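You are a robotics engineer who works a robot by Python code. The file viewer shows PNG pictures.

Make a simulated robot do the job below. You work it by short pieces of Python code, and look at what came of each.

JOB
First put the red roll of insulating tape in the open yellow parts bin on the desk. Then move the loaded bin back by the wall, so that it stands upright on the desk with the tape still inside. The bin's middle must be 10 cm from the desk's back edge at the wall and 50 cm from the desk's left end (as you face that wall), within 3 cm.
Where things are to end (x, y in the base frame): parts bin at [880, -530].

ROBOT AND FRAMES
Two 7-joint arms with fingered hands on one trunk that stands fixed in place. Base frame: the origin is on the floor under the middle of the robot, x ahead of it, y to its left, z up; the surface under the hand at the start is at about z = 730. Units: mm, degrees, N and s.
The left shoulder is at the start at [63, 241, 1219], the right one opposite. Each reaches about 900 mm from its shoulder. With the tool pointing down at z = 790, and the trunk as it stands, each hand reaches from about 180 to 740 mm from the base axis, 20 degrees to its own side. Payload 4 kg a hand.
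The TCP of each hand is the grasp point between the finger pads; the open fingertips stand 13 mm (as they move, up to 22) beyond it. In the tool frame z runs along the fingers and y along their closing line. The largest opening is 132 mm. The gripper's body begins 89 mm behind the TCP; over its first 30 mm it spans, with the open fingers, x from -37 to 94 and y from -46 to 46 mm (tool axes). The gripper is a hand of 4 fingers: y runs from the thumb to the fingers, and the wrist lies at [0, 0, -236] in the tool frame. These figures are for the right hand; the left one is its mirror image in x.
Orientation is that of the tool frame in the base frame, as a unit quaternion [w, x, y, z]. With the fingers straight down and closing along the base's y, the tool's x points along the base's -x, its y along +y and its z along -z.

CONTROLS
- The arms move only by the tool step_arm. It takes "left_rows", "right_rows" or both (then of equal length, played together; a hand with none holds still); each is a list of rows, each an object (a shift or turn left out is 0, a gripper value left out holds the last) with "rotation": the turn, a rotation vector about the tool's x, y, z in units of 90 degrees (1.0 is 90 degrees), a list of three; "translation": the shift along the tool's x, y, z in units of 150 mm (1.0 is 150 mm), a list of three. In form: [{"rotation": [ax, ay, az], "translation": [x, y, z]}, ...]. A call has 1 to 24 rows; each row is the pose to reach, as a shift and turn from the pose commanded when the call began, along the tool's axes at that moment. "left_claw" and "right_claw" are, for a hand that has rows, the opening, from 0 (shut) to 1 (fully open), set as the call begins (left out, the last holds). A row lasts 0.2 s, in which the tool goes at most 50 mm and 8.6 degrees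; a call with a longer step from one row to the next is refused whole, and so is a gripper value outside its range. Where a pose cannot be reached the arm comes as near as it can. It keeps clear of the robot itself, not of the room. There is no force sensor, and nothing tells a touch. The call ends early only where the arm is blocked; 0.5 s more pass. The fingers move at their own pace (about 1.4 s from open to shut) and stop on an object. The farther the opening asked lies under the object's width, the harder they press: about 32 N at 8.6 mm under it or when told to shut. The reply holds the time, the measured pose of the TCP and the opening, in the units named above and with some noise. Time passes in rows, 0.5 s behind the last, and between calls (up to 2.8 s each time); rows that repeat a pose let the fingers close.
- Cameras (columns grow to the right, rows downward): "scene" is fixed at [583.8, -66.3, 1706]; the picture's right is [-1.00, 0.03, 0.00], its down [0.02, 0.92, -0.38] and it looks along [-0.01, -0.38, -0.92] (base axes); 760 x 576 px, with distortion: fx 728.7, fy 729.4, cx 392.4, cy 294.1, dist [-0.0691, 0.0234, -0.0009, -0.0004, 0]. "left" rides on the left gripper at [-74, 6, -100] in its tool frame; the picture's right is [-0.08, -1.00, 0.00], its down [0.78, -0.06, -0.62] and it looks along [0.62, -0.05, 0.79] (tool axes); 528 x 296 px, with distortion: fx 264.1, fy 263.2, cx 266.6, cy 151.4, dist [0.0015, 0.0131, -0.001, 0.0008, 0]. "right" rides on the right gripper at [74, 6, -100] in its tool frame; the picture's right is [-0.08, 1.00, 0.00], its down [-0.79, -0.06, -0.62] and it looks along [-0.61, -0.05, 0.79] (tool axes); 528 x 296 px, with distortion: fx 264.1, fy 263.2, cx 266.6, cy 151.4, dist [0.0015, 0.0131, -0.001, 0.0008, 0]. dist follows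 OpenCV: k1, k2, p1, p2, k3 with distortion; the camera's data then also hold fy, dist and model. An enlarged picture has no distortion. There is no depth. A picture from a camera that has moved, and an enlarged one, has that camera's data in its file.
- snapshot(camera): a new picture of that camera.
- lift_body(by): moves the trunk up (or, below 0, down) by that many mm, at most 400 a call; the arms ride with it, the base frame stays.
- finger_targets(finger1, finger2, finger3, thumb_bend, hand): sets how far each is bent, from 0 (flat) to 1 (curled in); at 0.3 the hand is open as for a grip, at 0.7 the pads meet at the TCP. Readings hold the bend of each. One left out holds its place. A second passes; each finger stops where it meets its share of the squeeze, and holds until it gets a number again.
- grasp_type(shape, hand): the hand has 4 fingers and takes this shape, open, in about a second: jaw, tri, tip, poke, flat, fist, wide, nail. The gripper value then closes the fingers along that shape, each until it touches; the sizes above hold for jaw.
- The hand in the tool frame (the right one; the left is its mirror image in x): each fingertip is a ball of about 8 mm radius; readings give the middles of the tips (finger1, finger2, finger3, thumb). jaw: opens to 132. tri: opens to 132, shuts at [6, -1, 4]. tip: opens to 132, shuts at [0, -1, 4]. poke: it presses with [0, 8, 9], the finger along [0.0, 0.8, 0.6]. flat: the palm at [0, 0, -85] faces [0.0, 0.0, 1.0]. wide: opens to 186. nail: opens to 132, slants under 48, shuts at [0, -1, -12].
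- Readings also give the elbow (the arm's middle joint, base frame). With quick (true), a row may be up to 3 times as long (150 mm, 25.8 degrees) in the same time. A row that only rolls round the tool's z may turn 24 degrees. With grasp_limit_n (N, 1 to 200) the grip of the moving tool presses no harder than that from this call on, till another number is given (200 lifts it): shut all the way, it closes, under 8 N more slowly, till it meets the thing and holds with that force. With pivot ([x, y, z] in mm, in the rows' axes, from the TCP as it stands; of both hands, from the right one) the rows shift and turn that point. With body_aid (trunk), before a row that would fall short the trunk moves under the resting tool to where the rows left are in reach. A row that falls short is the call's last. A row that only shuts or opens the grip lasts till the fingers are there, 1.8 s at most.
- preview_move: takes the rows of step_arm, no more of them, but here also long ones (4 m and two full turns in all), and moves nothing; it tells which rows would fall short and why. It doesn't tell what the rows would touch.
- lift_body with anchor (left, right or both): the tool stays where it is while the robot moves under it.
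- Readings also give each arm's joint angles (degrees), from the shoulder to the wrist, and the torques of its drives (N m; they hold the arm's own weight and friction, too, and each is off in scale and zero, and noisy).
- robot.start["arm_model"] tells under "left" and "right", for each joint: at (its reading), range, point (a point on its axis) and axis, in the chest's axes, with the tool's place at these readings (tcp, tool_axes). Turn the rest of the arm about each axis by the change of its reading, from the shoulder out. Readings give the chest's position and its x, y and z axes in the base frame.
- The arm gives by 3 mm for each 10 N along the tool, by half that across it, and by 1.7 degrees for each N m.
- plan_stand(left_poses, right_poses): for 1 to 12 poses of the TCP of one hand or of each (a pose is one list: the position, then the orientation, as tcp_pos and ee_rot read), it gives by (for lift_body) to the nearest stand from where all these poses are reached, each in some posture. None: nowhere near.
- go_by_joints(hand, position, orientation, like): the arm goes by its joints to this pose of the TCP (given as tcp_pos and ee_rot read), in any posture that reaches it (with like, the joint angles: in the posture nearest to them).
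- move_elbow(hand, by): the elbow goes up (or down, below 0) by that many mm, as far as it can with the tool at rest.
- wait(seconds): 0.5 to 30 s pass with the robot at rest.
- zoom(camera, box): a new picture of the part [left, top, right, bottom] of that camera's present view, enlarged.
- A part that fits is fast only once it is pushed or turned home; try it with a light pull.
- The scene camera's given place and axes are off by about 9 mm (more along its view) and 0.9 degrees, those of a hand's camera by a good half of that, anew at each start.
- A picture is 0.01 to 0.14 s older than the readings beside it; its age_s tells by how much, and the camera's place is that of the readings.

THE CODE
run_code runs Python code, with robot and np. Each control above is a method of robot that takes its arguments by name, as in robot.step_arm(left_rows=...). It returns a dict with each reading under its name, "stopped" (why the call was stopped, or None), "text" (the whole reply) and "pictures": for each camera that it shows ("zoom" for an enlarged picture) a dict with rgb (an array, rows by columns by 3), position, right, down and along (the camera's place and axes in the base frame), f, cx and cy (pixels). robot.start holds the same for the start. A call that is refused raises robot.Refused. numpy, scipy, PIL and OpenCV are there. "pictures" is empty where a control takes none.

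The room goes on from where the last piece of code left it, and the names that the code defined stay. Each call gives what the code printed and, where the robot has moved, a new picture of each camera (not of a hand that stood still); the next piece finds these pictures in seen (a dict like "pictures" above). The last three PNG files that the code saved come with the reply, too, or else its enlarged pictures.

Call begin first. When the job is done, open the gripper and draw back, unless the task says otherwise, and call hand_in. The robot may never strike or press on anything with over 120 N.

Request:
begin()

```text
The code runs in /workdir/runs/start0.
time_s: 0.0
left_tcp_pos: [490.1, -20.6, 1063.0]
left_ee_rot: [0.0, 0.0, 1.0, 0.0]
left_finger_gap: 131.7
left_shape: jaw
left_bend: [0.3, 0.3, 0.3, 0.3]
left_fingertips: [[-23.9, 74.1, 5.0], [-0.3, 74.0, 5.1], [22.8, 74.3, 5.0], [0.2, -75.8, 4.9]]
left_joint angles: [121.5, 8.7, 67.4, 90.9, 119.2, 73.9, -17.6]
left_joint torques: [17.69, 2.26, 6.62, -3.58, -0.17, -0.05, -0.01]
left_elbow: [370.2, 265.6, 1374.7]
right_tcp_pos: [339.3, -423.8, 1065.0]
right_ee_rot: [0.0, 0.0, 1.0, 0.0]
right_finger_gap: 131.9
right_shape: jaw
right_bend: [0.3, 0.3, 0.3, 0.3]
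right_fingertips: [[22.9, 73.5, 5.1], [-0.1, 74.4, 5.2], [-23.2, 73.7, 4.9], [-0.2, -74.7, 4.2]]
right_joint angles: [146.2, -17.0, -54.6, 129.0, -128.7, 52.9, 8.1]
right_joint torques: [10.97, -1.89, -5.26, -3.49, -0.04, 0.02, -0.01]
right_elbow: [279.3, -162.8, 1481.6]
trunk travel left (down, up): [-232.0, 119.0]
chest position: [43.5, 0.5, 1221.4]
chest axes: [[0.9987, 0.0004, -0.0505], [-0.0004, 1.0, 0.0], [0.0505, 0.0, 0.9987]]
at 0 s; pictures: scene, right, left
```

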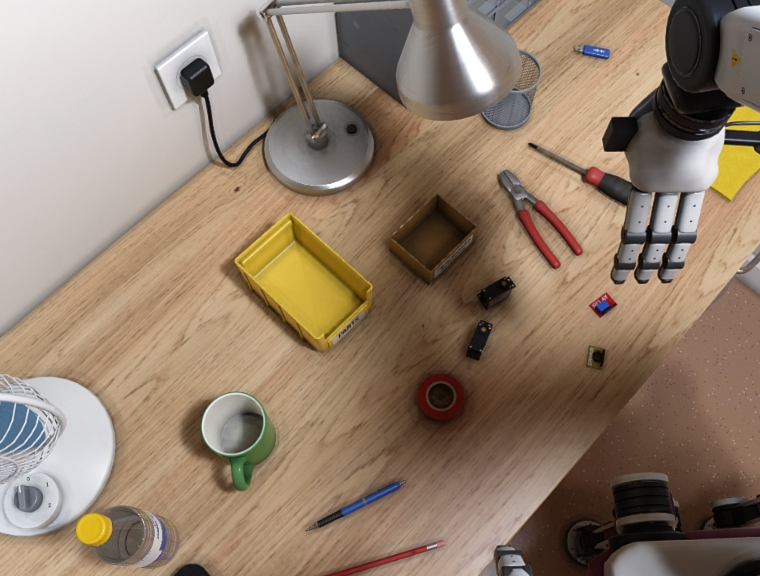

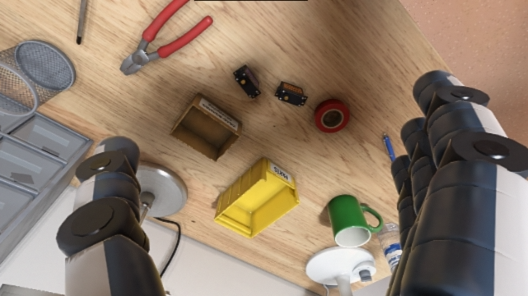

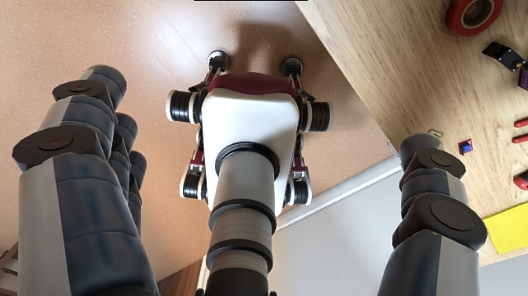

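```python
import json
st=robot.start
print(st.keys())
for k,v in st['pictures'].items():
    print(k,{a:(b if a!='rgb' else b.shape) for a,b in v.items()})
print(st['arm_model'])
from PIL import Image
z=robot.zoom(camera='scene',box=[210,190,400,370])
print({a:(b if a!='rgb' else b.shape) for a,b in z['pictures']['zoom'].items()})
Z1=z['pictures']['zoom']
z=robot.zoom(camera='scene',box=[390,330,510,440])
Z2=z['pictures']['zoom']
```

```text
dict_keys(['stopped', 'text', 'time_s', 'left_tcp_pos', 'left_ee_rot', 'left_finger_gap', 'left_shape', 'left_bend', 'left_fingertips', 'left_joint angles', 'left_joint torques', 'left_elbow', 'right_tcp_pos', 'right_ee_rot', 'right_finger_gap', 'right_shape', 'right_bend', 'right_fingertips', 'right_joint angles', 'right_joint torques', 'right_elbow', 'trunk travel left (down, up)', 'chest position', 'chest axes', 'pictures', 'arm_model'])
scene {'position': array([ 583.8,  -66.3, 1706. ]), 'right': array([-0.9996,  0.0269,  0.    ]), 'down': array([ 0.0249,  0.9245, -0.3804]), 'along': array([-0.0102, -0.3802, -0.9248]), 'f': 728.7, 'cx': 392.4, 'cy': 294.1, 'fy': 729.4, 'dist': array([-0.0691,  0.0234, -0.0009, -0.0004,  0.    ]), 'model': 'radial', 'age_s': 0.076, 'rgb': (576, 760, 3)}
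right {'position': array([ 264. , -416.9, 1165.4]), 'right': array([ 0.0765,  0.997 , -0.0012]), 'down': array([ 0.7847, -0.0595,  0.617 ]), 'along': array([ 0.6151, -0.0481, -0.787 ]), 'f': 264.1, 'cx': 266.6, 'cy': 151.4, 'fy': 263.2, 'dist': array([ 0.0015,  0.0131, -0.001 ,  0.0008,  0.    ]), 'model': 'radial', 'age_s': 0.024, 'rgb': (296, 528, 3)}
left {'position': array([ 561.9,  -13.1, 1163.4]), 'right': array([ 7.860e-02, -9.969e-01, -4.000e-04]), 'down': array([-0.7855, -0.0621,  0.6157]), 'along': array([-0.6139, -0.0481, -0.788 ]), 'f': 264.1, 'cx': 266.6, 'cy': 151.4, 'fy': 263.2, 'dist': array([ 0.0015,  0.0131, -0.001 ,  0.0008,  0.    ]), 'model': 'radial', 'age_s': 0.03, 'rgb': (296, 528, 3)}
{'left': {'at': [121.52, 8.67, 67.45, 90.89, 119.18, 73.88, -17.62], 'range': [[-66.0, 170.0], [-23.0, 147.0], [-147.0, 147.0], [2.0, 144.0], [-164.0, 164.0], [-115.0, 115.0], [-172.0, 172.0]], 'point': [[20.0, 170.2, 0.0], [20.0, 241.2, 0.0], [106.8, 256.7, 53.2], [318.9, 265.2, 169.6], [375.8, 176.5, 158.6], [441.7, -20.6, 102.2], [444.6, -20.6, 47.2]], 'axis': [[0.0, -1.0, 0.0], [-0.5227, 0.0, 0.8525], [-0.8428, -0.1508, -0.5168], [0.4335, 0.3792, -0.8175], [-0.3061, 0.9152, 0.2622], [0.9513, 0.3042, 0.0491], [-0.0515, 0.0, 0.9987]], 'slides': [False, False, False, False, False, False, False], 'tcp': [453.9, -20.6, -133.9], 'tool_axes': [[-0.9987, -0.0015, -0.0515], [-0.0015, 1.0, -0.0001], [0.0515, 0.0, -0.9987]]}, 'right': {'at': [146.19, -17.01, -54.6, 128.99, -128.69, 52.92, 8.1], 'range': [[-66.0, 170.0], [-23.0, 147.0], [-147.0, 147.0], [2.0, 144.0], [-164.0, 164.0], [-115.0, 115.0], [-172.0, 172.0]], 'point': [[20.0, -170.2, 0.0], [20.0, -241.2, 0.0], [74.8, -211.1, 81.8], [221.3, -164.5, 268.9], [260.1, -252.6, 224.9], [290.7, -422.7, 96.4], [293.5, -422.8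, 41.4]], 'axis': [[0.0, -1.0, 0.0], [0.8309, 0.0, -0.5564], [0.532, 0.2926, 0.7945], [0.583, 0.5539, -0.5944], [0.1425, -0.7899, -0.5964], [0.9888, 0.1409, 0.0495], [0.0501, -0.0002, -0.9987]], 'slides': [False, False, False, False, False, False, False], 'tcp': [302.6, -422.8, -139.7], 'tool_axes': [[-0.9987, 0.0, -0.0501], [0.0, 1.0, -0.0002], [0.0501, -0.0002, -0.9987]]}}
{'position': array([ 583.8,  -66.3, 1706. ]), 'right': array([-0.9996,  0.0269,  0.    ]), 'down': array([ 0.0249,  0.9245, -0.3804]), 'along': array([-0.0102, -0.3802, -0.9248]), 'f': 2318.2, 'cx': 659.3, 'cy': 332.2, 'age_s': 0.076, 'rgb': (575, 760, 3)}
at 0 s; pictures: 002_zoom.png, 003_zoom.png
```

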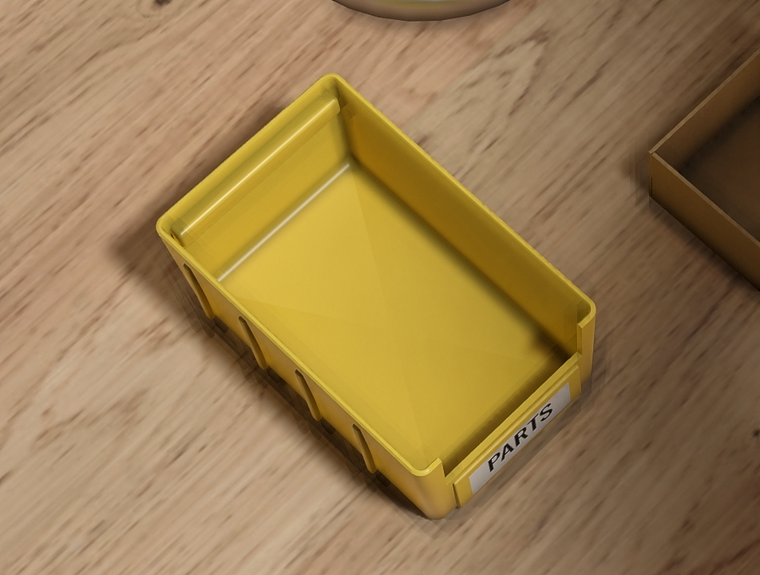

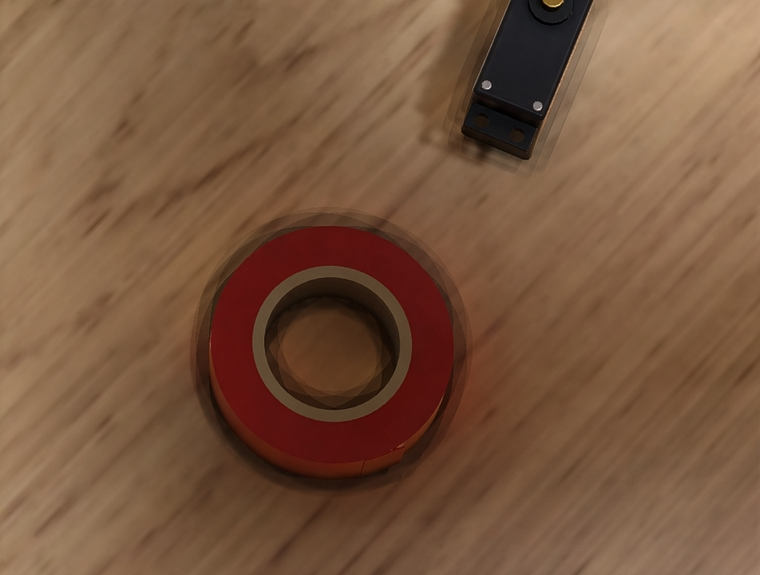

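```python
import cv2
from scipy.spatial.transform import Rotation as Rot
from PIL import Image, ImageDraw
np.set_printoptions(precision=1,suppress=True)
def K(c): return np.array([[c['f'],0,c['cx']],[0,c.get('fy',c['f']),c['cy']],[0,0,1.]])
def D(c): return np.array(c.get('dist',np.zeros(5)),float)
def AX(c): return np.array([c['right'],c['down'],c['along']],float)
def ray(c,u,v):
    n=cv2.undistortPoints(np.array([[[u,v]]],float),K(c),D(c))[0,0]
    d=AX(c).T@np.array([n[0],n[1],1]); return np.array(c['position'],float),d/np.linalg.norm(d)
def hit(c,u,v,z):
    p,d=ray(c,u,v); return p+d*(z-p[2])/d[2]
def proj(c,P):
    P=np.atleast_2d(np.array(P,float)); q=(P-c['position'])@AX(c).T
    return cv2.projectPoints(q,np.zeros(3),np.zeros(3),K(c),D(c))[0][:,0]
def tri(*obs):
    A=np.zeros((3,3));b=np.zeros(3);rs=[ray(*o) for o in obs]
    for p,d in rs:
        M=np.eye(3)-np.outer(d,d);A+=M;b+=M@p
    X=np.linalg.solve(A,b)
    return X,np.array([np.linalg.norm(np.cross(X-p,d)) for p,d in rs])
S0=st['pictures']['scene'];R0=st['pictures']['right'];L0=st['pictures']['left']
print('tape',hit(Z2,332,343,749),hit(Z2,210,343,749),hit(Z2,453,343,749), tri((Z2,332,343),(R0,332,116),(L0,477,12)))
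for n,uv in dict(a=(331,72),b=(156,225),c=(424,477),d=(597,305)).items():
    print(n,hit(Z1,*uv,790),hit(Z1,*uv,805))
for uv in [(0,337),(170,198),(338,60),(500,545),(640,384),(738,270)]:
    print(uv,hit(S0,*uv,730))
print(proj(S0,[880,-530,730]))
z=robot.zoom(camera='right',box=[190,70,400,260]);ZR=z['pictures']['zoom']
z=robot.zoom(camera='scene',box=[0,100,400,400]);Z3=z['pictures']['zoom']
```

```text
tape [ 511.9 -310.   749. ] [ 543.4 -310.8  749. ] [ 480.6 -309.1  749. ] (array([ 512.2, -313.6,  748.6]), array([3.4, 6.5, 4.1]))
a [ 717.3 -572.8  790. ] [ 715.1 -564.5  805. ]
b [ 791.5 -499.2  790. ] [ 788.1 -492.2  805. ]
c [ 673.4 -380.3  790. ] [ 672.  -375.2  805. ]
d [ 600.1 -456.2  790. ] [ 599.8 -449.8  805. ]
(0, 337) [1139.5 -415.7  730. ]
(170, 198) [ 911.6 -636.7  730. ]
(338, 60) [ 653.  -894.9  730. ]
(500, 545) [ 444.6 -116.9  730. ]
(640, 384) [ 232.4 -323.2  730. ]
(738, 270) [  56.8 -492.2  730. ]
[[184.5 260.3]]
at 0 s; pictures: 004_zoom.png, 005_zoom.png
```

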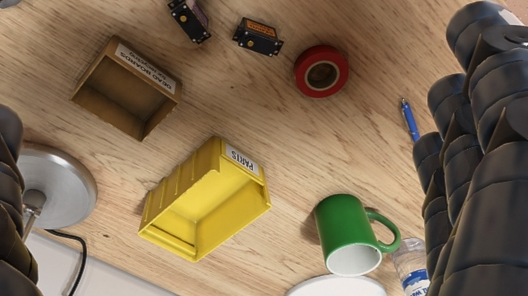

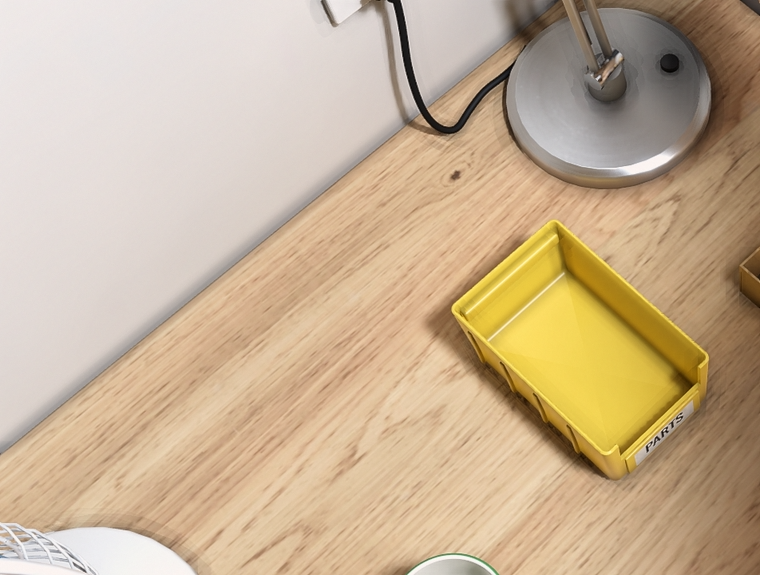

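```python
z=robot.zoom(camera='right',box=[205,150,315,245]);ZR=z['pictures']['zoom']
Image.fromarray(ZR['rgb']).resize((1056,592),Image.LANCZOS).save('a.png')
z=robot.zoom(camera='scene',box=[230,0,560,220]);Z4=z['pictures']['zoom']
Image.fromarray(Z4['rgb']).save('b.png')
Image.fromarray(R0['rgb']).resize((1320,740),Image.LANCZOS).save('c.png')
```

```text
at 0 s; pictures: a.png, b.png, c.png
```

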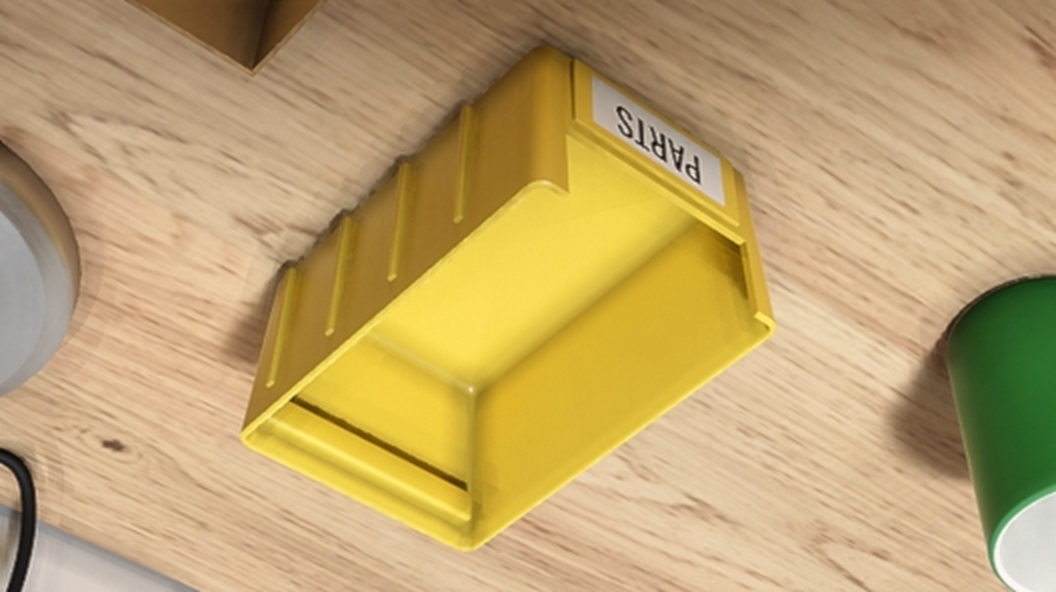

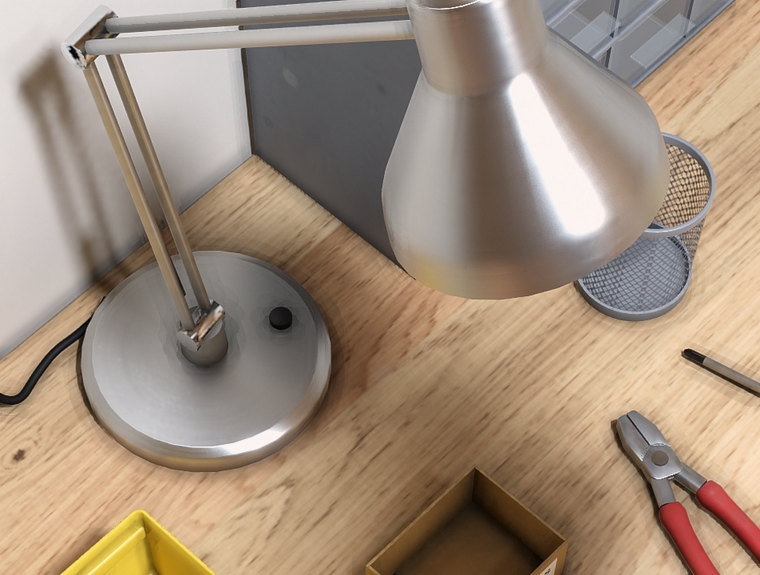

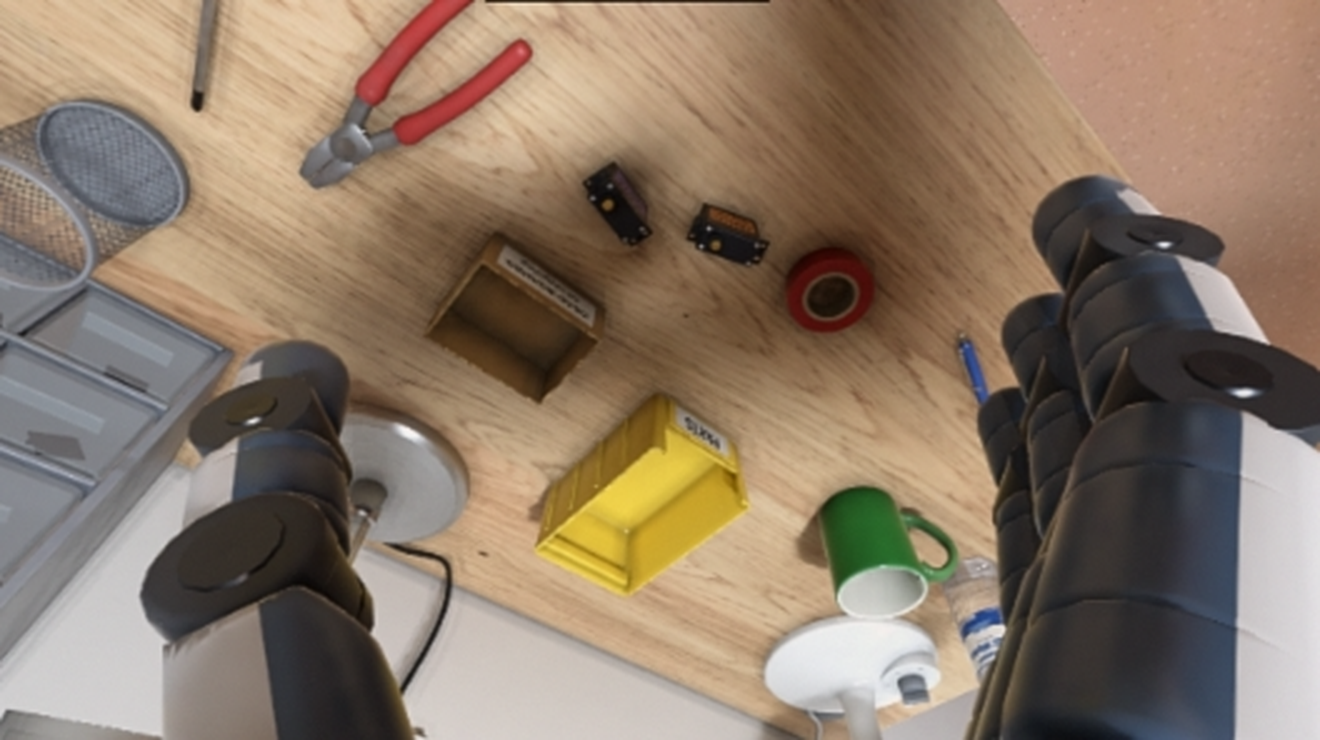

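```python
pairs=dict(a=((331,73),(241,437)),b=((157,226),(469,549)),c=((424,476),(775,328)),d=((596,306),(540,182)))
for n,(p,q) in pairs.items():
    print(n,tri((Z1,*p),(ZR,q[0]/2,q[1]/2)))
print('knot',tri((Z3,457,175),(ZR,113/2,445/2)))
print('front lip L',tri((Z1,444,479),(ZR,742/2,243/2)),'R',tri((Z1,578,356),(ZR,570/2,131/2)))
print('floor corner', hit(Z1,353,160,733),hit(ZR,472/2,390/2,733),hit(ZR,540/2,45/2,730),hit(Z1,435,519,730))
print('lampbase',tri((Z4,205,345),(R0,368/2.5,500/2.5)),hit(Z4,205,355,750),hit(Z4,82,355,750))
print('mug',tri((S0,234,425),(R0,880/2.5,590/2.5)),hit(S0,241,488,800))
for z in [1000,1100,1150,1200]:
    print('shade',z,hit(S0,397,80,z),hit(S0,521,60,z),hit(S0,455,120,z))
print('servo',hit(S0,478,355,760),hit(S0,485,322,760),hit(S0,497,292,760))
print('box',[hit(S0,*uv,775) for uv in [(388,240),(438,195),(477,228),(430,274)]])
print('bottle',hit(S0,93,529,930),hit(S0,150,540,730),'fan',hit(S0,115,450,740),hit(S0,60,420,950))
print('pen',hit(S0,404,483,735),hit(S0,306,530,735))
```

```text
a (array([ 714.2, -562. ,  814. ]), array([2.6, 2.6]))
b (array([ 786.8, -491.6,  812.5]), array([3.2, 3.2]))
c (array([ 673.2, -378.2,  811.3]), array([4.8, 4.8]))
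d (array([ 601.1, -449. ,  814. ]), array([3.3, 3.3]))
knot (array([ 804.4, -644.1,  744.7]), array([3., 3.]))
front lip L (array([ 667.6, -386.8,  779.1]), array([3.9, 3.9])) R (array([ 610.1, -440.2,  781.9]), array([4., 4.]))
floor corner [ 714.1 -557.3  733. ] [ 797.  -498.2  733. ] [ 619.5 -454.7  730. ] [ 674.2 -381.2  730. ]
lampbase (array([ 678.5, -704.9,  779.4]), array([3.8, 3.8])) [ 681.4 -712.3  750. ] [ 765.2 -714.6  750. ]
mug (array([ 775.2, -265.6,  824.8]), array([5.4, 5.4])) [ 765.4 -188.1  800. ]
shade 1000 [ 563.  -633.5 1000. ] [ 411.  -660.3 1000. ] [ 497.1 -573.9 1000. ]
shade 1100 [ 566.  -553.1 1100. ] [ 435.5 -576.2 1100. ] [ 509.4 -502.  1100. ]
shade 1150 [ 567.4 -513.  1150. ] [ 447.7 -534.1 1150. ] [ 515.5 -466.1 1150. ]
shade 1200 [ 568.9 -472.8 1200. ] [ 459.9 -492.1 1200. ] [ 521.6 -430.1 1200. ]
servo [ 459.5 -362.7  760. ] [ 446.4 -410.1  760. ] [ 426.1 -454.4  760. ]
box [array([ 577.6, -532.5,  775. ]), array([ 502.5, -604. ,  775. ]), array([ 449.2, -548.3,  775. ]), array([ 520.2, -478. ,  775. ])]
bottle [ 891.4 -131.4  930. ] [ 894.5 -133.5  730. ] fan [ 948.8 -248.8  740. ] [ 932.4 -241.9  950. ]
pen [ 565.1 -198.2  735. ] [ 692.5 -142.   735. ]
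at 0 s; pictures: none, as the robot has not moved
```

```python
def q2R(q): return Rot.from_quat([q[1],q[2],q[3],q[0]])
def R2q(R):
    q=R.as_quat(); return [float(q[3]),float(q[0]),float(q[1]),float(q[2])]
def ori(az,el,flip=False):
    # az: azimuth the tool leans to; el: angle of tool z below the horizon
    a=np.radians(az);e=np.radians(el)
    z=np.array([np.cos(a)*np.cos(e),np.sin(a)*np.cos(e),-np.sin(e)])
    y=np.array([-np.sin(a),np.cos(a),0])*(-1 if flip else 1)
    return Rot.from_matrix(np.array([np.cross(y,z),y,z]).T)
u=np.array([np.cos(np.radians(-45)),np.sin(np.radians(-45)),0])
B0=np.array([694,-472,780.]);B1=np.array([880,-530,780.])
for flip in [False,True]:
  for el in [70,55,45,30]:
    for back in [20,50]:
        q=R2q(ori(-45,el,flip))
        r=robot.plan_stand(right_poses=[list(map(float,B0-u*back))+q,list(map(float,B1-u*back))+q])
        print(flip,el,back,r['text'])
```

```text
False 70 20 by: None
False 70 50 by: -200.0
False 55 20 by: -200.0
False 55 50 by: -200.0
False 45 20 by: -200.0
False 45 50 by: -200.0
False 30 20 by: -200.0
False 30 50 by: -200.0
True 70 20 by: None
True 70 50 by: -200.0
True 55 20 by: -200.0
True 55 50 by: -200.0
True 45 20 by: -200.0
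True 45 50 by: -200.0
True 30 20 by: -200.0
True 30 50 by: -200.0
at 0 s; pictures: scene
```

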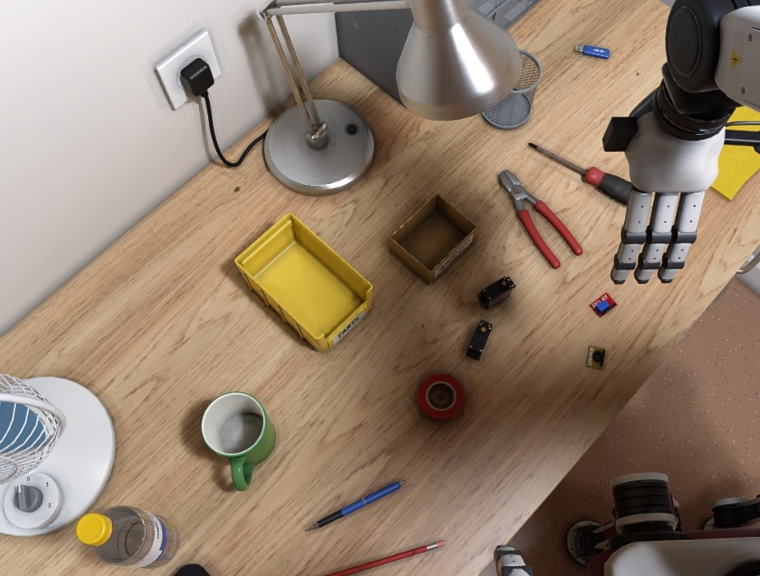

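```python
from scipy.spatial.transform import Slerp
last=dict(st)
def upd(r):
    for k,v in r.items(): last[k]=v
    return r
def pose(h='right'): return np.array(last[h+'_tcp_pos'],float),q2R(last[h+'_ee_rot'])
def rows_to(p0,R0_,wps,smm=30,sdeg=6):
    out=[];pa,Ra=p0,R0_
    for p,R in wps:
        p=np.array(p,float);dr=(Ra.inv()*R).as_rotvec()
        n=max(1,int(np.ceil(max(np.linalg.norm(p-pa)/smm,np.degrees(np.linalg.norm(dr))/sdeg))))
        for i in range(1,n+1): out.append((pa+(p-pa)*i/n,Ra*Rot.from_rotvec(dr*i/n)))
        pa,Ra=p,R
    return out
def enc(p0,R0_,ps): return [dict(translation=[float(x) for x in R0_.inv().apply(p-p0)/150],rotation=[float(x) for x in (R0_.inv()*R).as_rotvec()/(np.pi/2)]) for p,R in ps]
def show(h='right'):
    p,R=pose(h);print(h,'t',last['time_s'],'tcp',p,'z',np.round(R.as_matrix()[:,2],3).tolist(),'y',np.round(R.as_matrix()[:,1],3).tolist(),'gap',last[h+'_finger_gap'],'\n  joints',last[h+'_joint angles'],'elbow',last[h+'_elbow'],'chest',last['chest position'],'stopped',last['stopped'])
def move(wps,h='right',smm=30,sdeg=6,claw=None,**kw):
    p0,R0_=pose(h);ps=rows_to(p0,R0_,wps,smm,sdeg)
    while ps:
        ch,ps=ps[:24],ps[24:];p0,R0_=pose(h)
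        a={h+'_rows':enc(p0,R0_,ch)}
        if claw is not None:a[h+'_claw']=claw
        r=upd(robot.step_arm(**a,**kw))
        e=np.linalg.norm(pose(h)[0]-ch[-1][0])
        if r['stopped'] or e>8:
            print('SHORT',e,r['text']);break
    show(h);return r
def prev(wps,h='right',smm=60,sdeg=12):
    p0,R0_=pose(h);ps=rows_to(p0,R0_,wps,smm,sdeg)
    r=robot.preview_move(**{h+'_rows':enc(p0,R0_,ps[:24])});print(len(ps),r['text']);return r
wp=[([360,-340,1065],ori(-45,70))]
prev(wp)
r=move(wp)
```

```text
5 right hand would fall short: row 4, 5 (row 4: the arm would meet the robot's body; short by 13.0 mm and 7.0 degrees; the last pose is in reach with the trunk moved by -150.0 mm; with body_aid the robot looks for a place from which the rows are in reach)
right fingertips at the last pose, as now bent (base frame): [[397.0, -273.0, 1053.0], [412.0, -288.0, 1061.0], [428.0, -303.0, 1068.0], [307.0, -393.0, 1062.0]]
SHORT 27.59728247491045 time_s: 2.5
left_tcp_pos: [490.2, -20.3, 1063.0]
left_ee_rot: [-0.001, 0.0, 1.0, 0.0]
left_finger_gap: 131.7
left_shape: jaw
left_bend: [0.3, 0.3, 0.3, 0.3]
left_fingertips: [[-23.9, 74.1, 5.0], [-0.3, 74.0, 5.1], [22.8, 74.3, 5.0], [0.2, -75.8, 4.9]]
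left_joint angles: [121.5, 8.7, 67.4, 90.9, 119.2, 73.9, -17.6]
left_joint torques: [18.15, 2.52, 6.88, -3.52, -0.13, -0.12, -0.04]
left_elbow: [370.0, 264.9, 1374.6]
right_tcp_pos: [351.4, -366.2, 1066.1]
right_ee_rot: [0.109, 0.257, 0.959, -0.049]
right_finger_gap: 131.9
right_shape: jaw
right_bend: [0.3, 0.3, 0.3, 0.3]
right_fingertips: [[22.9, 73.5, 5.1], [-0.1, 74.4, 5.2], [-23.2, 73.7, 4.9], [-0.2, -74.7, 4.2]]
right_joint angles: [168.3, -13.1, -28.5, 142.2, -138.4, 22.3, 59.0]
right_joint torques: [8.02, -0.33, -3.27, -3.95, -0.09, -0.11, -0.04]
right_elbow: [173.9, -177.8, 1538.9]
right hand out of reach, approached as far as the arm can: row 7 (row 7: the arm would meet the robot's body; short by 9.0 mm and 5.0 degrees)
right joints allow a turn about the tool's z of: [0.0, -230.0]
trunk travel left (down, up): [-232.0, 119.0]
chest position: [43.7, 0.9, 1221.5]
chest axes: [[0.9987, 0.0, -0.0505], [0.0, 1.0, -0.0004], [0.0505, 0.0004, 0.9987]]
right t 2.5 tcp [ 351.4 -366.2 1066.1] z [0.184, -0.15, -0.971] y [0.504, 0.863, -0.038] gap 131.9 
  joints [168.3, -13.1, -28.5, 142.2, -138.4, 22.3, 59.0] elbow [173.9, -177.8, 1538.9] chest [43.7, 0.9, 1221.5] stopped None
at 2 s; pictures: scene, right
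```

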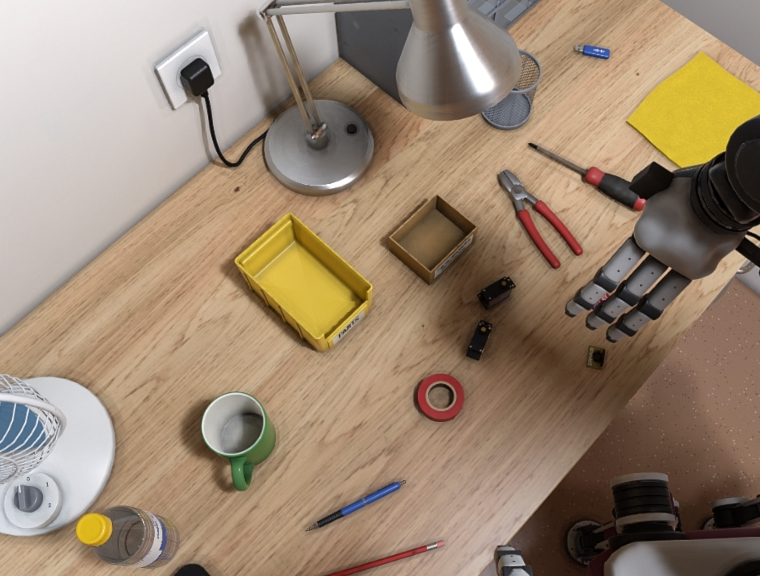

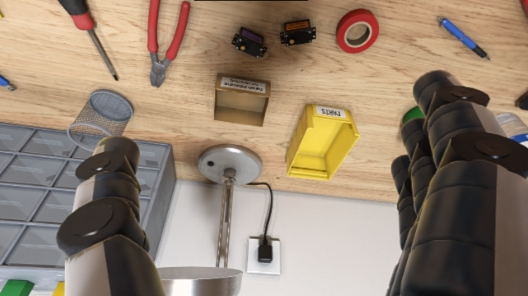

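```python
R1=seen['right'];S1=seen['scene']
from scipy.optimize import least_squares
def circ(c,r,n=720):
    t=np.linspace(0,2*np.pi,n);return np.c_[c[0]+r*np.cos(t),c[1]+r*np.sin(t),np.full(n,c[2])]
ob=[(Z4,[(383,200),(400,258),(450,292),(495,299),(560,288),(630,248),(668,180)]),(R1,[(243,272),(200,266.5),(200,279),(165,279)])]
def res(x):
    o=[]
    for c,pts in ob:
        P=proj(c,circ(x[:3],x[3]))
        o+=[np.min(np.linalg.norm(P-np.array(p),axis=1)) for p in pts]
    return o
s=least_squares(res,[500,-560,1100,70],diff_step=1e-3);print(s.x,s.fun)
z=robot.zoom(camera='right',box=[240,0,420,190]);ZR1=z['pictures']['zoom']
```

```text
[ 502.9 -583.2 1079.4   67.7] [ 8.4  6.3  6.7  1.4  7.1  6.9  7.4 10.6  6.7  5.8  7.6]
at 2 s; pictures: 028_zoom.png
```

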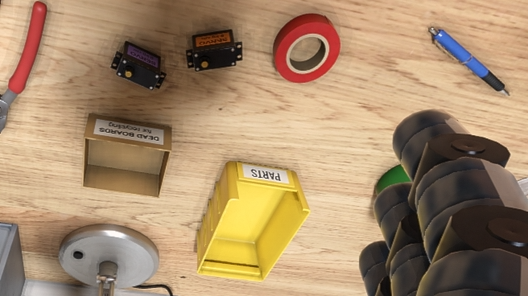

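```python
T0=np.array([512,-311,752.])
for az in [45,-135]:
    q=R2q(ori(az,90))
    for P in [[T0],[[694,-472,760],[694,-472,870]],[T0,[694,-472,760],[694,-472,870]]]:
        print(az,P,robot.plan_stand(right_poses=[list(map(float,p))+q for p in P])['text'])
wpL=[([450,200,1075],ori(0,90))]
r=prev(wpL,'left')
if 'fall short' not in r['text']: move(wpL,'left')
prev([([430,-340,1020],ori(0,90)),([490,-311,950],ori(45,90))]);
```

```text
45 [array([ 512., -311.,  752.])] by: 0.0
45 [[694, -472, 760], [694, -472, 870]] by: -200.0
45 [array([ 512., -311.,  752.]), [694, -472, 760], [694, -472, 870]] by: -200.0
-135 [array([ 512., -311.,  752.])] by: 0.0
-135 [[694, -472, 760], [694, -472, 870]] by: -200.0
-135 [array([ 512., -311.,  752.]), [694, -472, 760], [694, -472, 870]] by: -200.0
4 every row is in reach
left fingertips at the last pose, as now bent (base frame): [[472.0, 274.0, 1070.0], [449.0, 274.0, 1070.0], [426.0, 274.0, 1070.0], [449.0, 124.0, 1071.0]]
left t 4.5 tcp [ 448.8  198.4 1074.6] z [0.0, -0.002, -1.0] y [0.0, 1.0, -0.002] gap 131.8 
  joints [130.9, 44.5, 59.7, 116.7, 113.0, 77.2, -27.5] elbow [278.8, 460.7, 1369.1] chest [43.6, 0.1, 1221.5] stopped None
7 every row is in reach
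right fingertips at the last pose, as now bent (base frame): [[423.0, -274.0, 946.0], [440.0, -258.0, 946.0], [456.0, -242.0, 946.0], [545.0, -363.0, 947.0]]
at 5 s; pictures: scene, left
```

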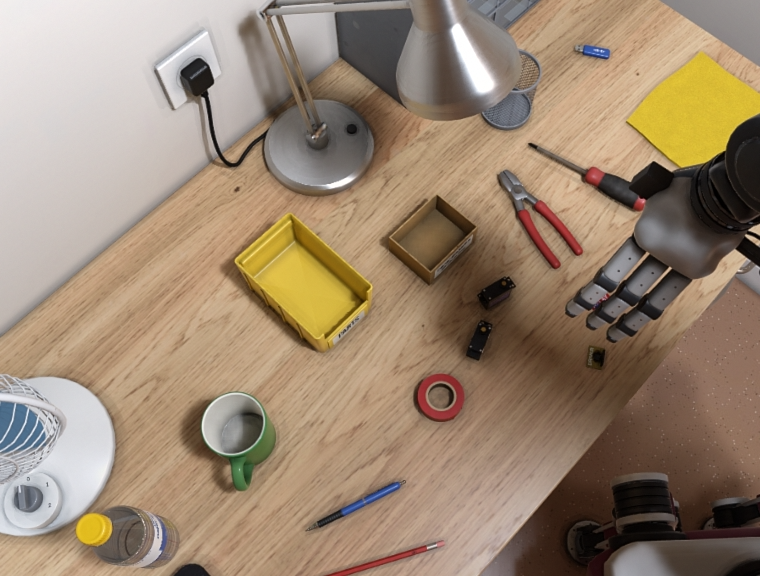

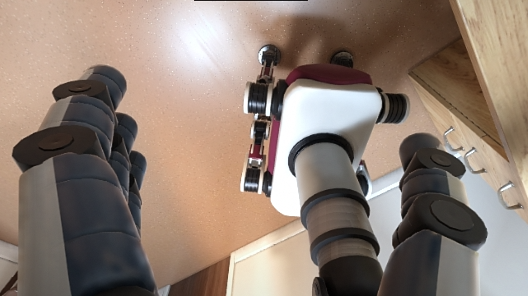

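```python
def go(wps,h='right',**kw):
    p0,R0_=pose(h);ps=rows_to(p0,R0_,wps,60,12)
    r=robot.preview_move(**{h+'_rows':enc(p0,R0_,ps[:24])})
    if 'fall short' in r['text']:
        print('NOT MOVED',r['text']);return None
    return move(wps,h,**kw)
r=go([([430,-340,1020],ori(0,90)),([490,-311,950],ori(45,90))])
R2=robot.snapshot(camera='right')['pictures']['right']
Image.fromarray(R2['rgb']).resize((1056,592),Image.LANCZOS).save('a.png')
r=go([([512,-311,850],ori(45,90))],claw=0.7)
upd(robot.wait(seconds=0.5))
R3=robot.snapshot(camera='right')['pictures']['right']
Image.fromarray(R3['rgb']).resize((1056,592),Image.LANCZOS).save('b.png')
print(last['right_fingertips'],last['right_finger_gap'])
```

```text
right t 7.8 tcp [ 492.3 -310.8  950.7] z [0.006, 0.002, -1.0] y [-0.707, 0.707, -0.002] gap 131.9 
  joints [137.5, -7.1, -17.8, 108.8, -145.6, 32.5, 7.2] elbow [326.9, -207.8, 1438.0] chest [42.6, -0.3, 1221.1] stopped None
right t 9.1 tcp [ 508.3 -312.3  850.2] z [0.0, 0.004, -1.0] y [-0.705, 0.709, 0.003] gap 91.9 
  joints [122.0, -5.0, -16.7, 100.0, -138.6, 26.5, 2.7] elbow [375.7, -219.6, 1360.6] chest [43.3, 0.9, 1220.4] stopped None
[[23.1, 53.1, 5.3], [-0.3, 52.8, 6.8], [-22.8, 53.1, 6.3], [0.0, -55.4, 3.9]] 91.9
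at 10 s; pictures: scene, right, a.png, b.png
```

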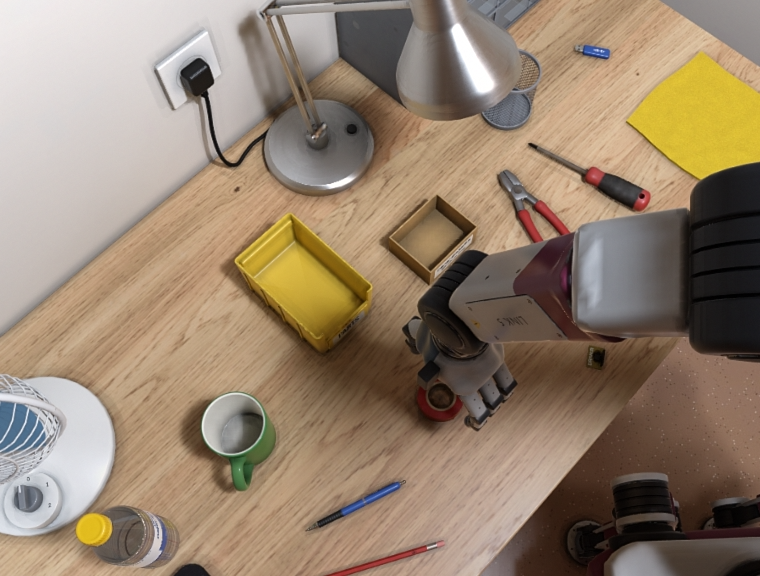

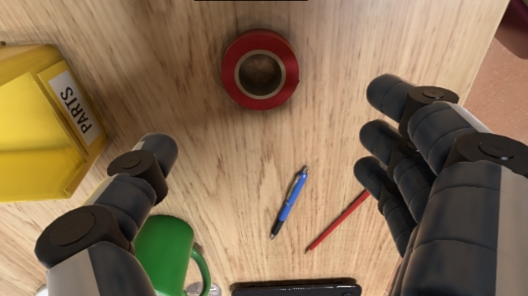

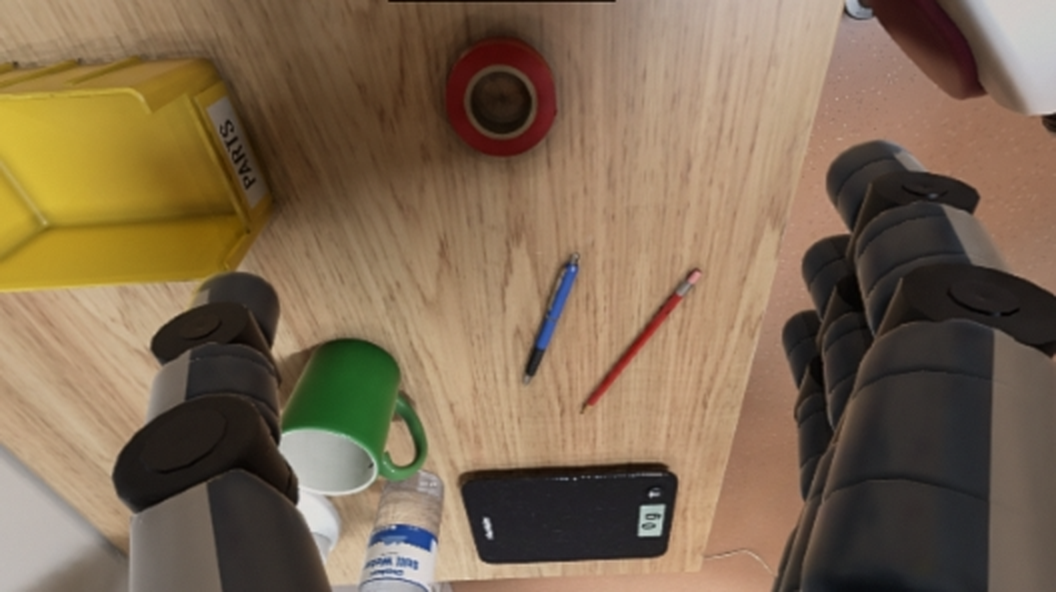

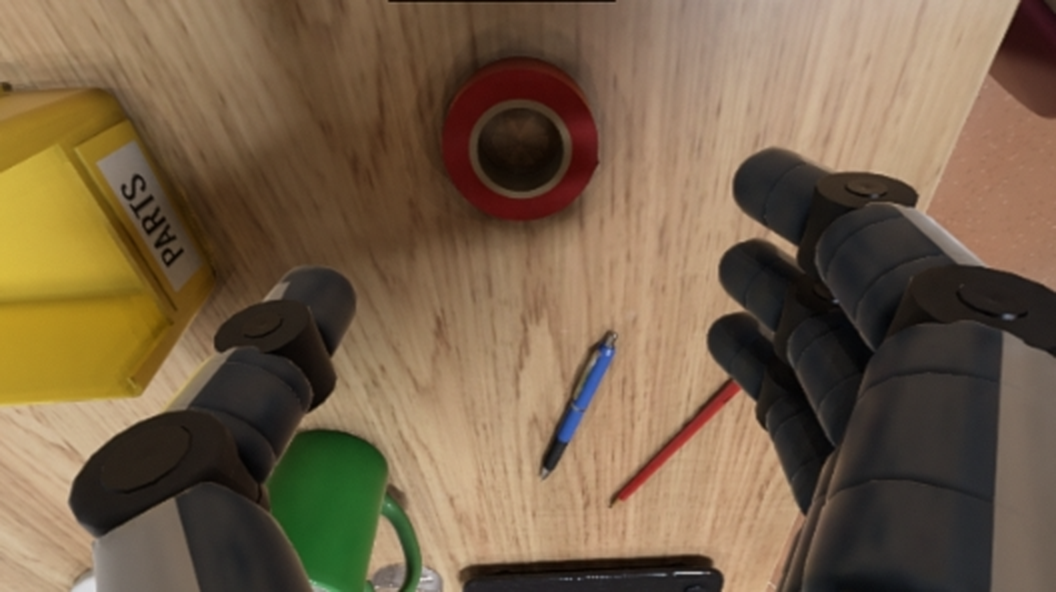

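```python
cams=dict(R0=R0,ZR=ZR,R1=R1,ZR1=ZR1,R2=R2,R3=R3,S0=S0,Z1=Z1,Z2=Z2,Z3=Z3)
obs={
'tape':[('Z2',332.5,343.5),('R0',830/2.5,296/2.5),('ZR1',307,53),('R2',250.5,51),('R3',260.2,74.2)],
'pentip':[('S0',306,530.5),('ZR1',509,95),('R2',263,191.5),('R3',271,239.5)],
'penend':[('S0',405,481.5),('ZR1',431,29),('R2',288,127),('R3',307,166)],
'a':[('Z1',331,73),('ZR',120.5,218.5),('ZR1',197,273)],
'b':[('Z1',157,226),('ZR',234.5,274.5),('ZR1',263,281)],
'c':[('Z1',424,476),('ZR',387.5,164),('ZR1',310,211),('R3',69,198)],
'knot':[('Z3',457,175),('ZR',56.5,222.5)],
'lipL':[('Z1',444,479),('ZR',371,121.5),('R3',80.5,161)],
'lipR':[('Z1',578,356),('ZR',285,65.5),('R3',30,73)],
}
for n,o in obs.items():
    print(n,'all',*tri(*[(cams[c],u_,v_) for c,u_,v_ in o]))
    oo=[(cams[c],u_,v_) for c,u_,v_ in o if c[0]=='R' or c[:2]=='ZR']
    if len(oo)>1: print('    hand',*tri(*oo))
def adj(c,x,ishand):
    d=dict(c);A=AX(c)
    d['position']=np.array(c['position'])+A.T@x[:3]
    A2=(A.T@Rot.from_rotvec(np.radians(x[3:6])).as_matrix()).T
    d['right'],d['down'],d['along']=A2
    return d
def ishand(n): return n[0]=='R' or n[:2]=='ZR'
def BA(obs,cams,zfix={}):
    names=list(obs)
    X0=np.concatenate([tri(*[(cams[c],a,b) for c,a,b in obs[n]])[0] for n in names])
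    def f(x):
        o=list(x[:3]/3)+list(x[3:6]/0.35)+list(x[6:9]/np.array([5,5,9]))+list(x[9:12]/0.6)
        cc={n:adj(c,x[:6] if ishand(n) else x[6:12],0) for n,c in cams.items()}
        for i,n in enumerate(names):
            X=x[12+3*i:15+3*i]
            for c,a,b in obs[n]:
                p,d=ray(cc[c],a,b);o+=list(np.cross(X-p,d)/1.2)
            if n in zfix:o.append((X[2]-zfix[n][0])/zfix[n][1])
        return np.array(o)
    s=least_squares(f,np.r_[np.zeros(12),X0],diff_step=None,x_scale=1.0)
    print('hand',np.round(s.x[:6],2).tolist(),'scene',np.round(s.x[6:12],2).tolist(),'cost',s.cost)
    P={n:s.x[12+3*i:15+3*i] for i,n in enumerate(names)}
    for n in names:print(n,P[n])
    return s.x[:6],s.x[6:12],P
xh,xs,PP=BA(obs,cams)
p,R=pose()
tips=[p+R.apply(t) for t in last['right_fingertips']]
print(proj(R3,tips)*2,proj(adj(R3,xh,1),tips)*2)
```

```text
tape all [ 515.6 -314.7  755.3] [7.2 5.1 5.7 3.4 1.4]
    hand [ 514.  -317.1  761.1] [3.4 4.1 4.6 2.4]
pentip all [ 694.1 -147.   738.1] [6.2 8.2 1.5 1.3]
    hand [ 678.6 -160.   754.7] [1.7 3.  1.5]
penend all [ 567.3 -206.1  738.6] [7.4 8.  3.2 0.4]
    hand [ 561.3 -214.6  751.8] [3.2 4.4 1.3]
a all [ 713.7 -563.9  813.3] [4.  2.1 3.5]
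    hand [ 701.8 -560.4  823.2] [1.5 1.5]
b all [ 786.5 -493.2  812.3] [4.5 2.2 3.1]
    hand [ 778.3 -493.2  818.7] [1.1 1.1]
c all [ 672.8 -379.3  811.1] [5.6 4.1 5.1 3.1]
    hand [ 675.7 -381.1  809.9] [2.1 3.8 4.9]
knot all [ 804.4 -644.1  744.7] [3. 3.]
lipL all [ 667.7 -386.7  778.4] [3.7 4.2 0.6]
    hand [ 690.5 -389.   759.7] [0.3 0.3]
lipR all [ 610.6 -439.5  778.4] [2.5 5.9 3.6]
    hand [ 629.2 -445.2  759.2] [3.1 3.1]
hand [-0.42, -2.1, -2.37, 0.64, 0.29, 0.15] scene [-0.45, -0.72, 14.37, 0.08, -0.05, -0.19] cost 9.658881849036508
tape [ 513.5 -314.5  748. ]
pentip [ 690.8 -147.5  734.4]
penend [ 564.6 -206.4  734.6]
a [ 714.9 -564.7  803.5]
b [ 786.2 -492.4  804.3]
c [ 671.7 -378.9  805.7]
knot [ 805.6 -647.1  732.9]
lipL [ 666.2 -388.1  773.2]
lipR [ 609.8 -441.6  772.3]
[[778.6 166. ]
 [754.5 255. ]
 [740.9 326.6]
 [312.4 288.6]] [[771.3 184.4]
 [748.8 269.7]
 [736.1 339.2]
 [314.9 303.6]]
at 10 s; pictures: none, as the robot has not moved
```

```python
def settle(s=0.5): return upd(robot.wait(seconds=s))
def snap(name=None,cam='right'):
    c=robot.snapshot(camera=cam)['pictures'][cam]
    if name: Image.fromarray(c['rgb']).resize((1056,592),Image.LANCZOS).save(name)
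    return c
go([([513.5,-314.5,780],ori(45,90))],smm=20);settle();show()
R4=snap('a.png')
go([([513.5,-314.5,749],ori(45,90))],smm=8);settle();show()
R5=snap('b.png')
print(last['right_fingertips'],last['right_joint torques'])
```

```text
right t 10.9 tcp [ 517.2 -312.1  780.4] z [-0.002, -0.005, -1.0] y [-0.706, 0.708, -0.002] gap 92.0 
  joints [111.7, -2.9, -14.9, 92.3, -138.6, 22.5, 3.7] elbow [396.0, -228.7, 1304.1] chest [43.8, 0.4, 1220.2] stopped None
right t 11.5 tcp [ 516.9 -312.4  780.3] z [-0.002, -0.005, -1.0] y [-0.706, 0.708, -0.002] gap 92.0 
  joints [111.6, -2.9, -14.9, 92.2, -138.5, 22.5, 3.7] elbow [397.2, -232.5, 1299.6] chest [43.3, 0.2, 1220.4] stopped None
right t 12.7 tcp [ 513.6 -315.   748. ] z [-0.005, 0.002, -1.0] y [-0.706, 0.708, 0.005] gap 92.0 
  joints [106.9, -1.2, -13.9, 88.9, -137.4, 20.9, 2.2] elbow [402.5, -240.7, 1274.2] chest [43.4, 0.1, 1220.4] stopped None
right t 13.2 tcp [ 513.5 -314.8  748.1] z [-0.005, 0.002, -1.0] y [-0.706, 0.708, 0.005] gap 92.0 
  joints [106.9, -1.2, -13.9, 88.9, -137.4, 20.9, 2.2] elbow [402.5, -240.7, 1274.2] chest [43.3, 0.2, 1220.4] stopped None
[[23.1, 53.1, 5.3], [-0.3, 52.8, 6.8], [-22.8, 53.1, 6.3], [0.0, -55.4, 3.9]] [17.71, -0.69, -2.83, -2.03, -0.04, 0.03, 0.0]
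at 13 s; pictures: scene, right, a.png, b.png
```

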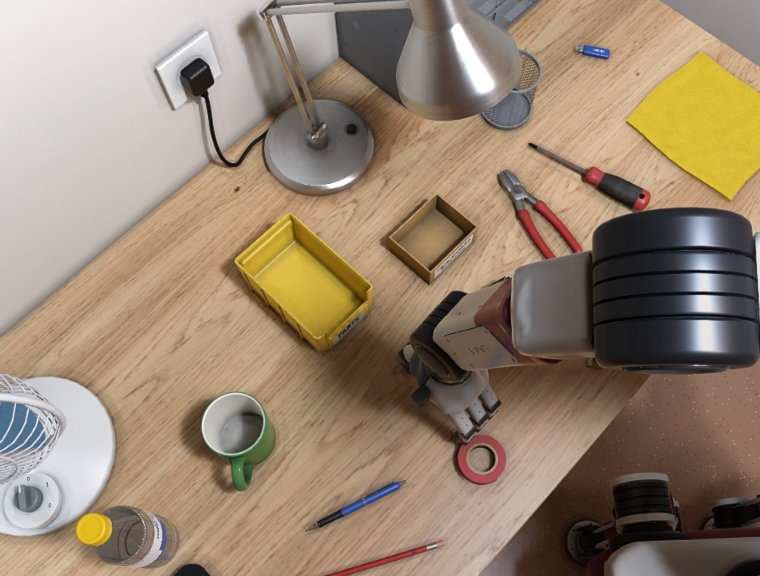

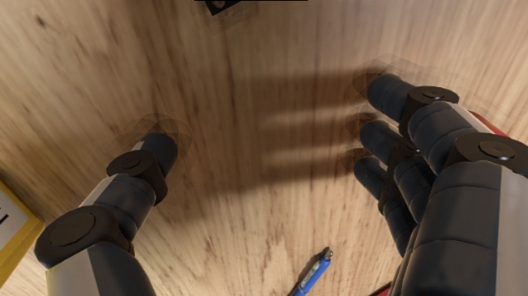

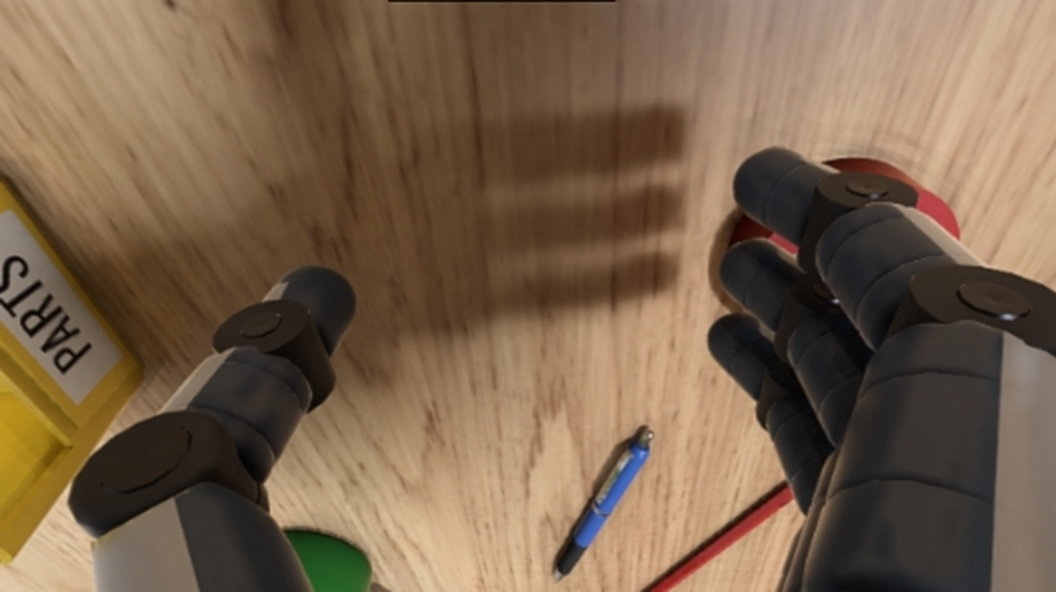

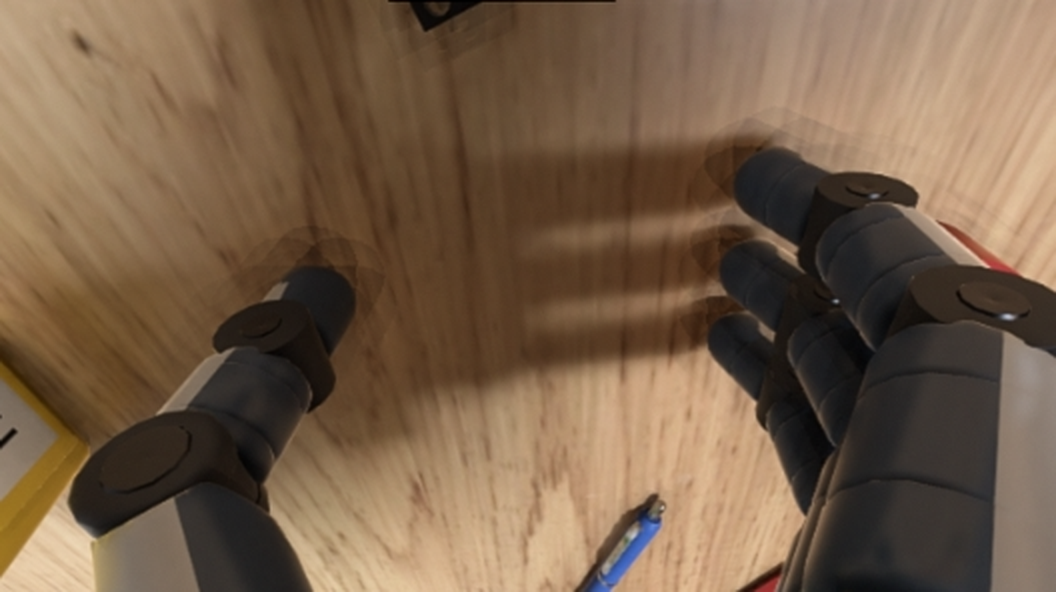

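```python
S2=seen['scene']
print('tape now',hit(adj(S2,xs,0),482,458,748),'in R4',hit(adj(R4,xh,1),845/2,235/2,748))
go([([513.5,-314.5,860],ori(45,90))],smm=15);settle();show()
R6=snap('a.png')
Z5=robot.zoom(camera='scene',box=[420,400,540,510])['pictures']['zoom']
Image.fromarray(Z5['rgb']).save('b.png')
```

```text
tape now [ 464.3 -231.4  748. ] in R4 [ 458.4 -243.1  748. ]
right t 15.3 tcp [ 511.2 -313.   860.4] z [-0.003, 0.003, -1.0] y [-0.706, 0.708, 0.004] gap 92.0 
  joints [123.4, -5.3, -17.2, 100.3, -139.3, 27.7, 3.4] elbow [373.9, -217.1, 1367.2] chest [43.7, 0.1, 1219.7] stopped None
right t 15.8 tcp [ 511.4 -312.9  860.3] z [-0.002, 0.004, -1.0] y [-0.707, 0.707, 0.004] gap 92.0 
  joints [123.4, -5.4, -17.2, 100.2, -139.4, 27.7, 3.4] elbow [373.9, -217.1, 1367.2] chest [43.6, 0.2, 1219.8] stopped None
at 16 s; pictures: scene, right, a.png, b.png
```

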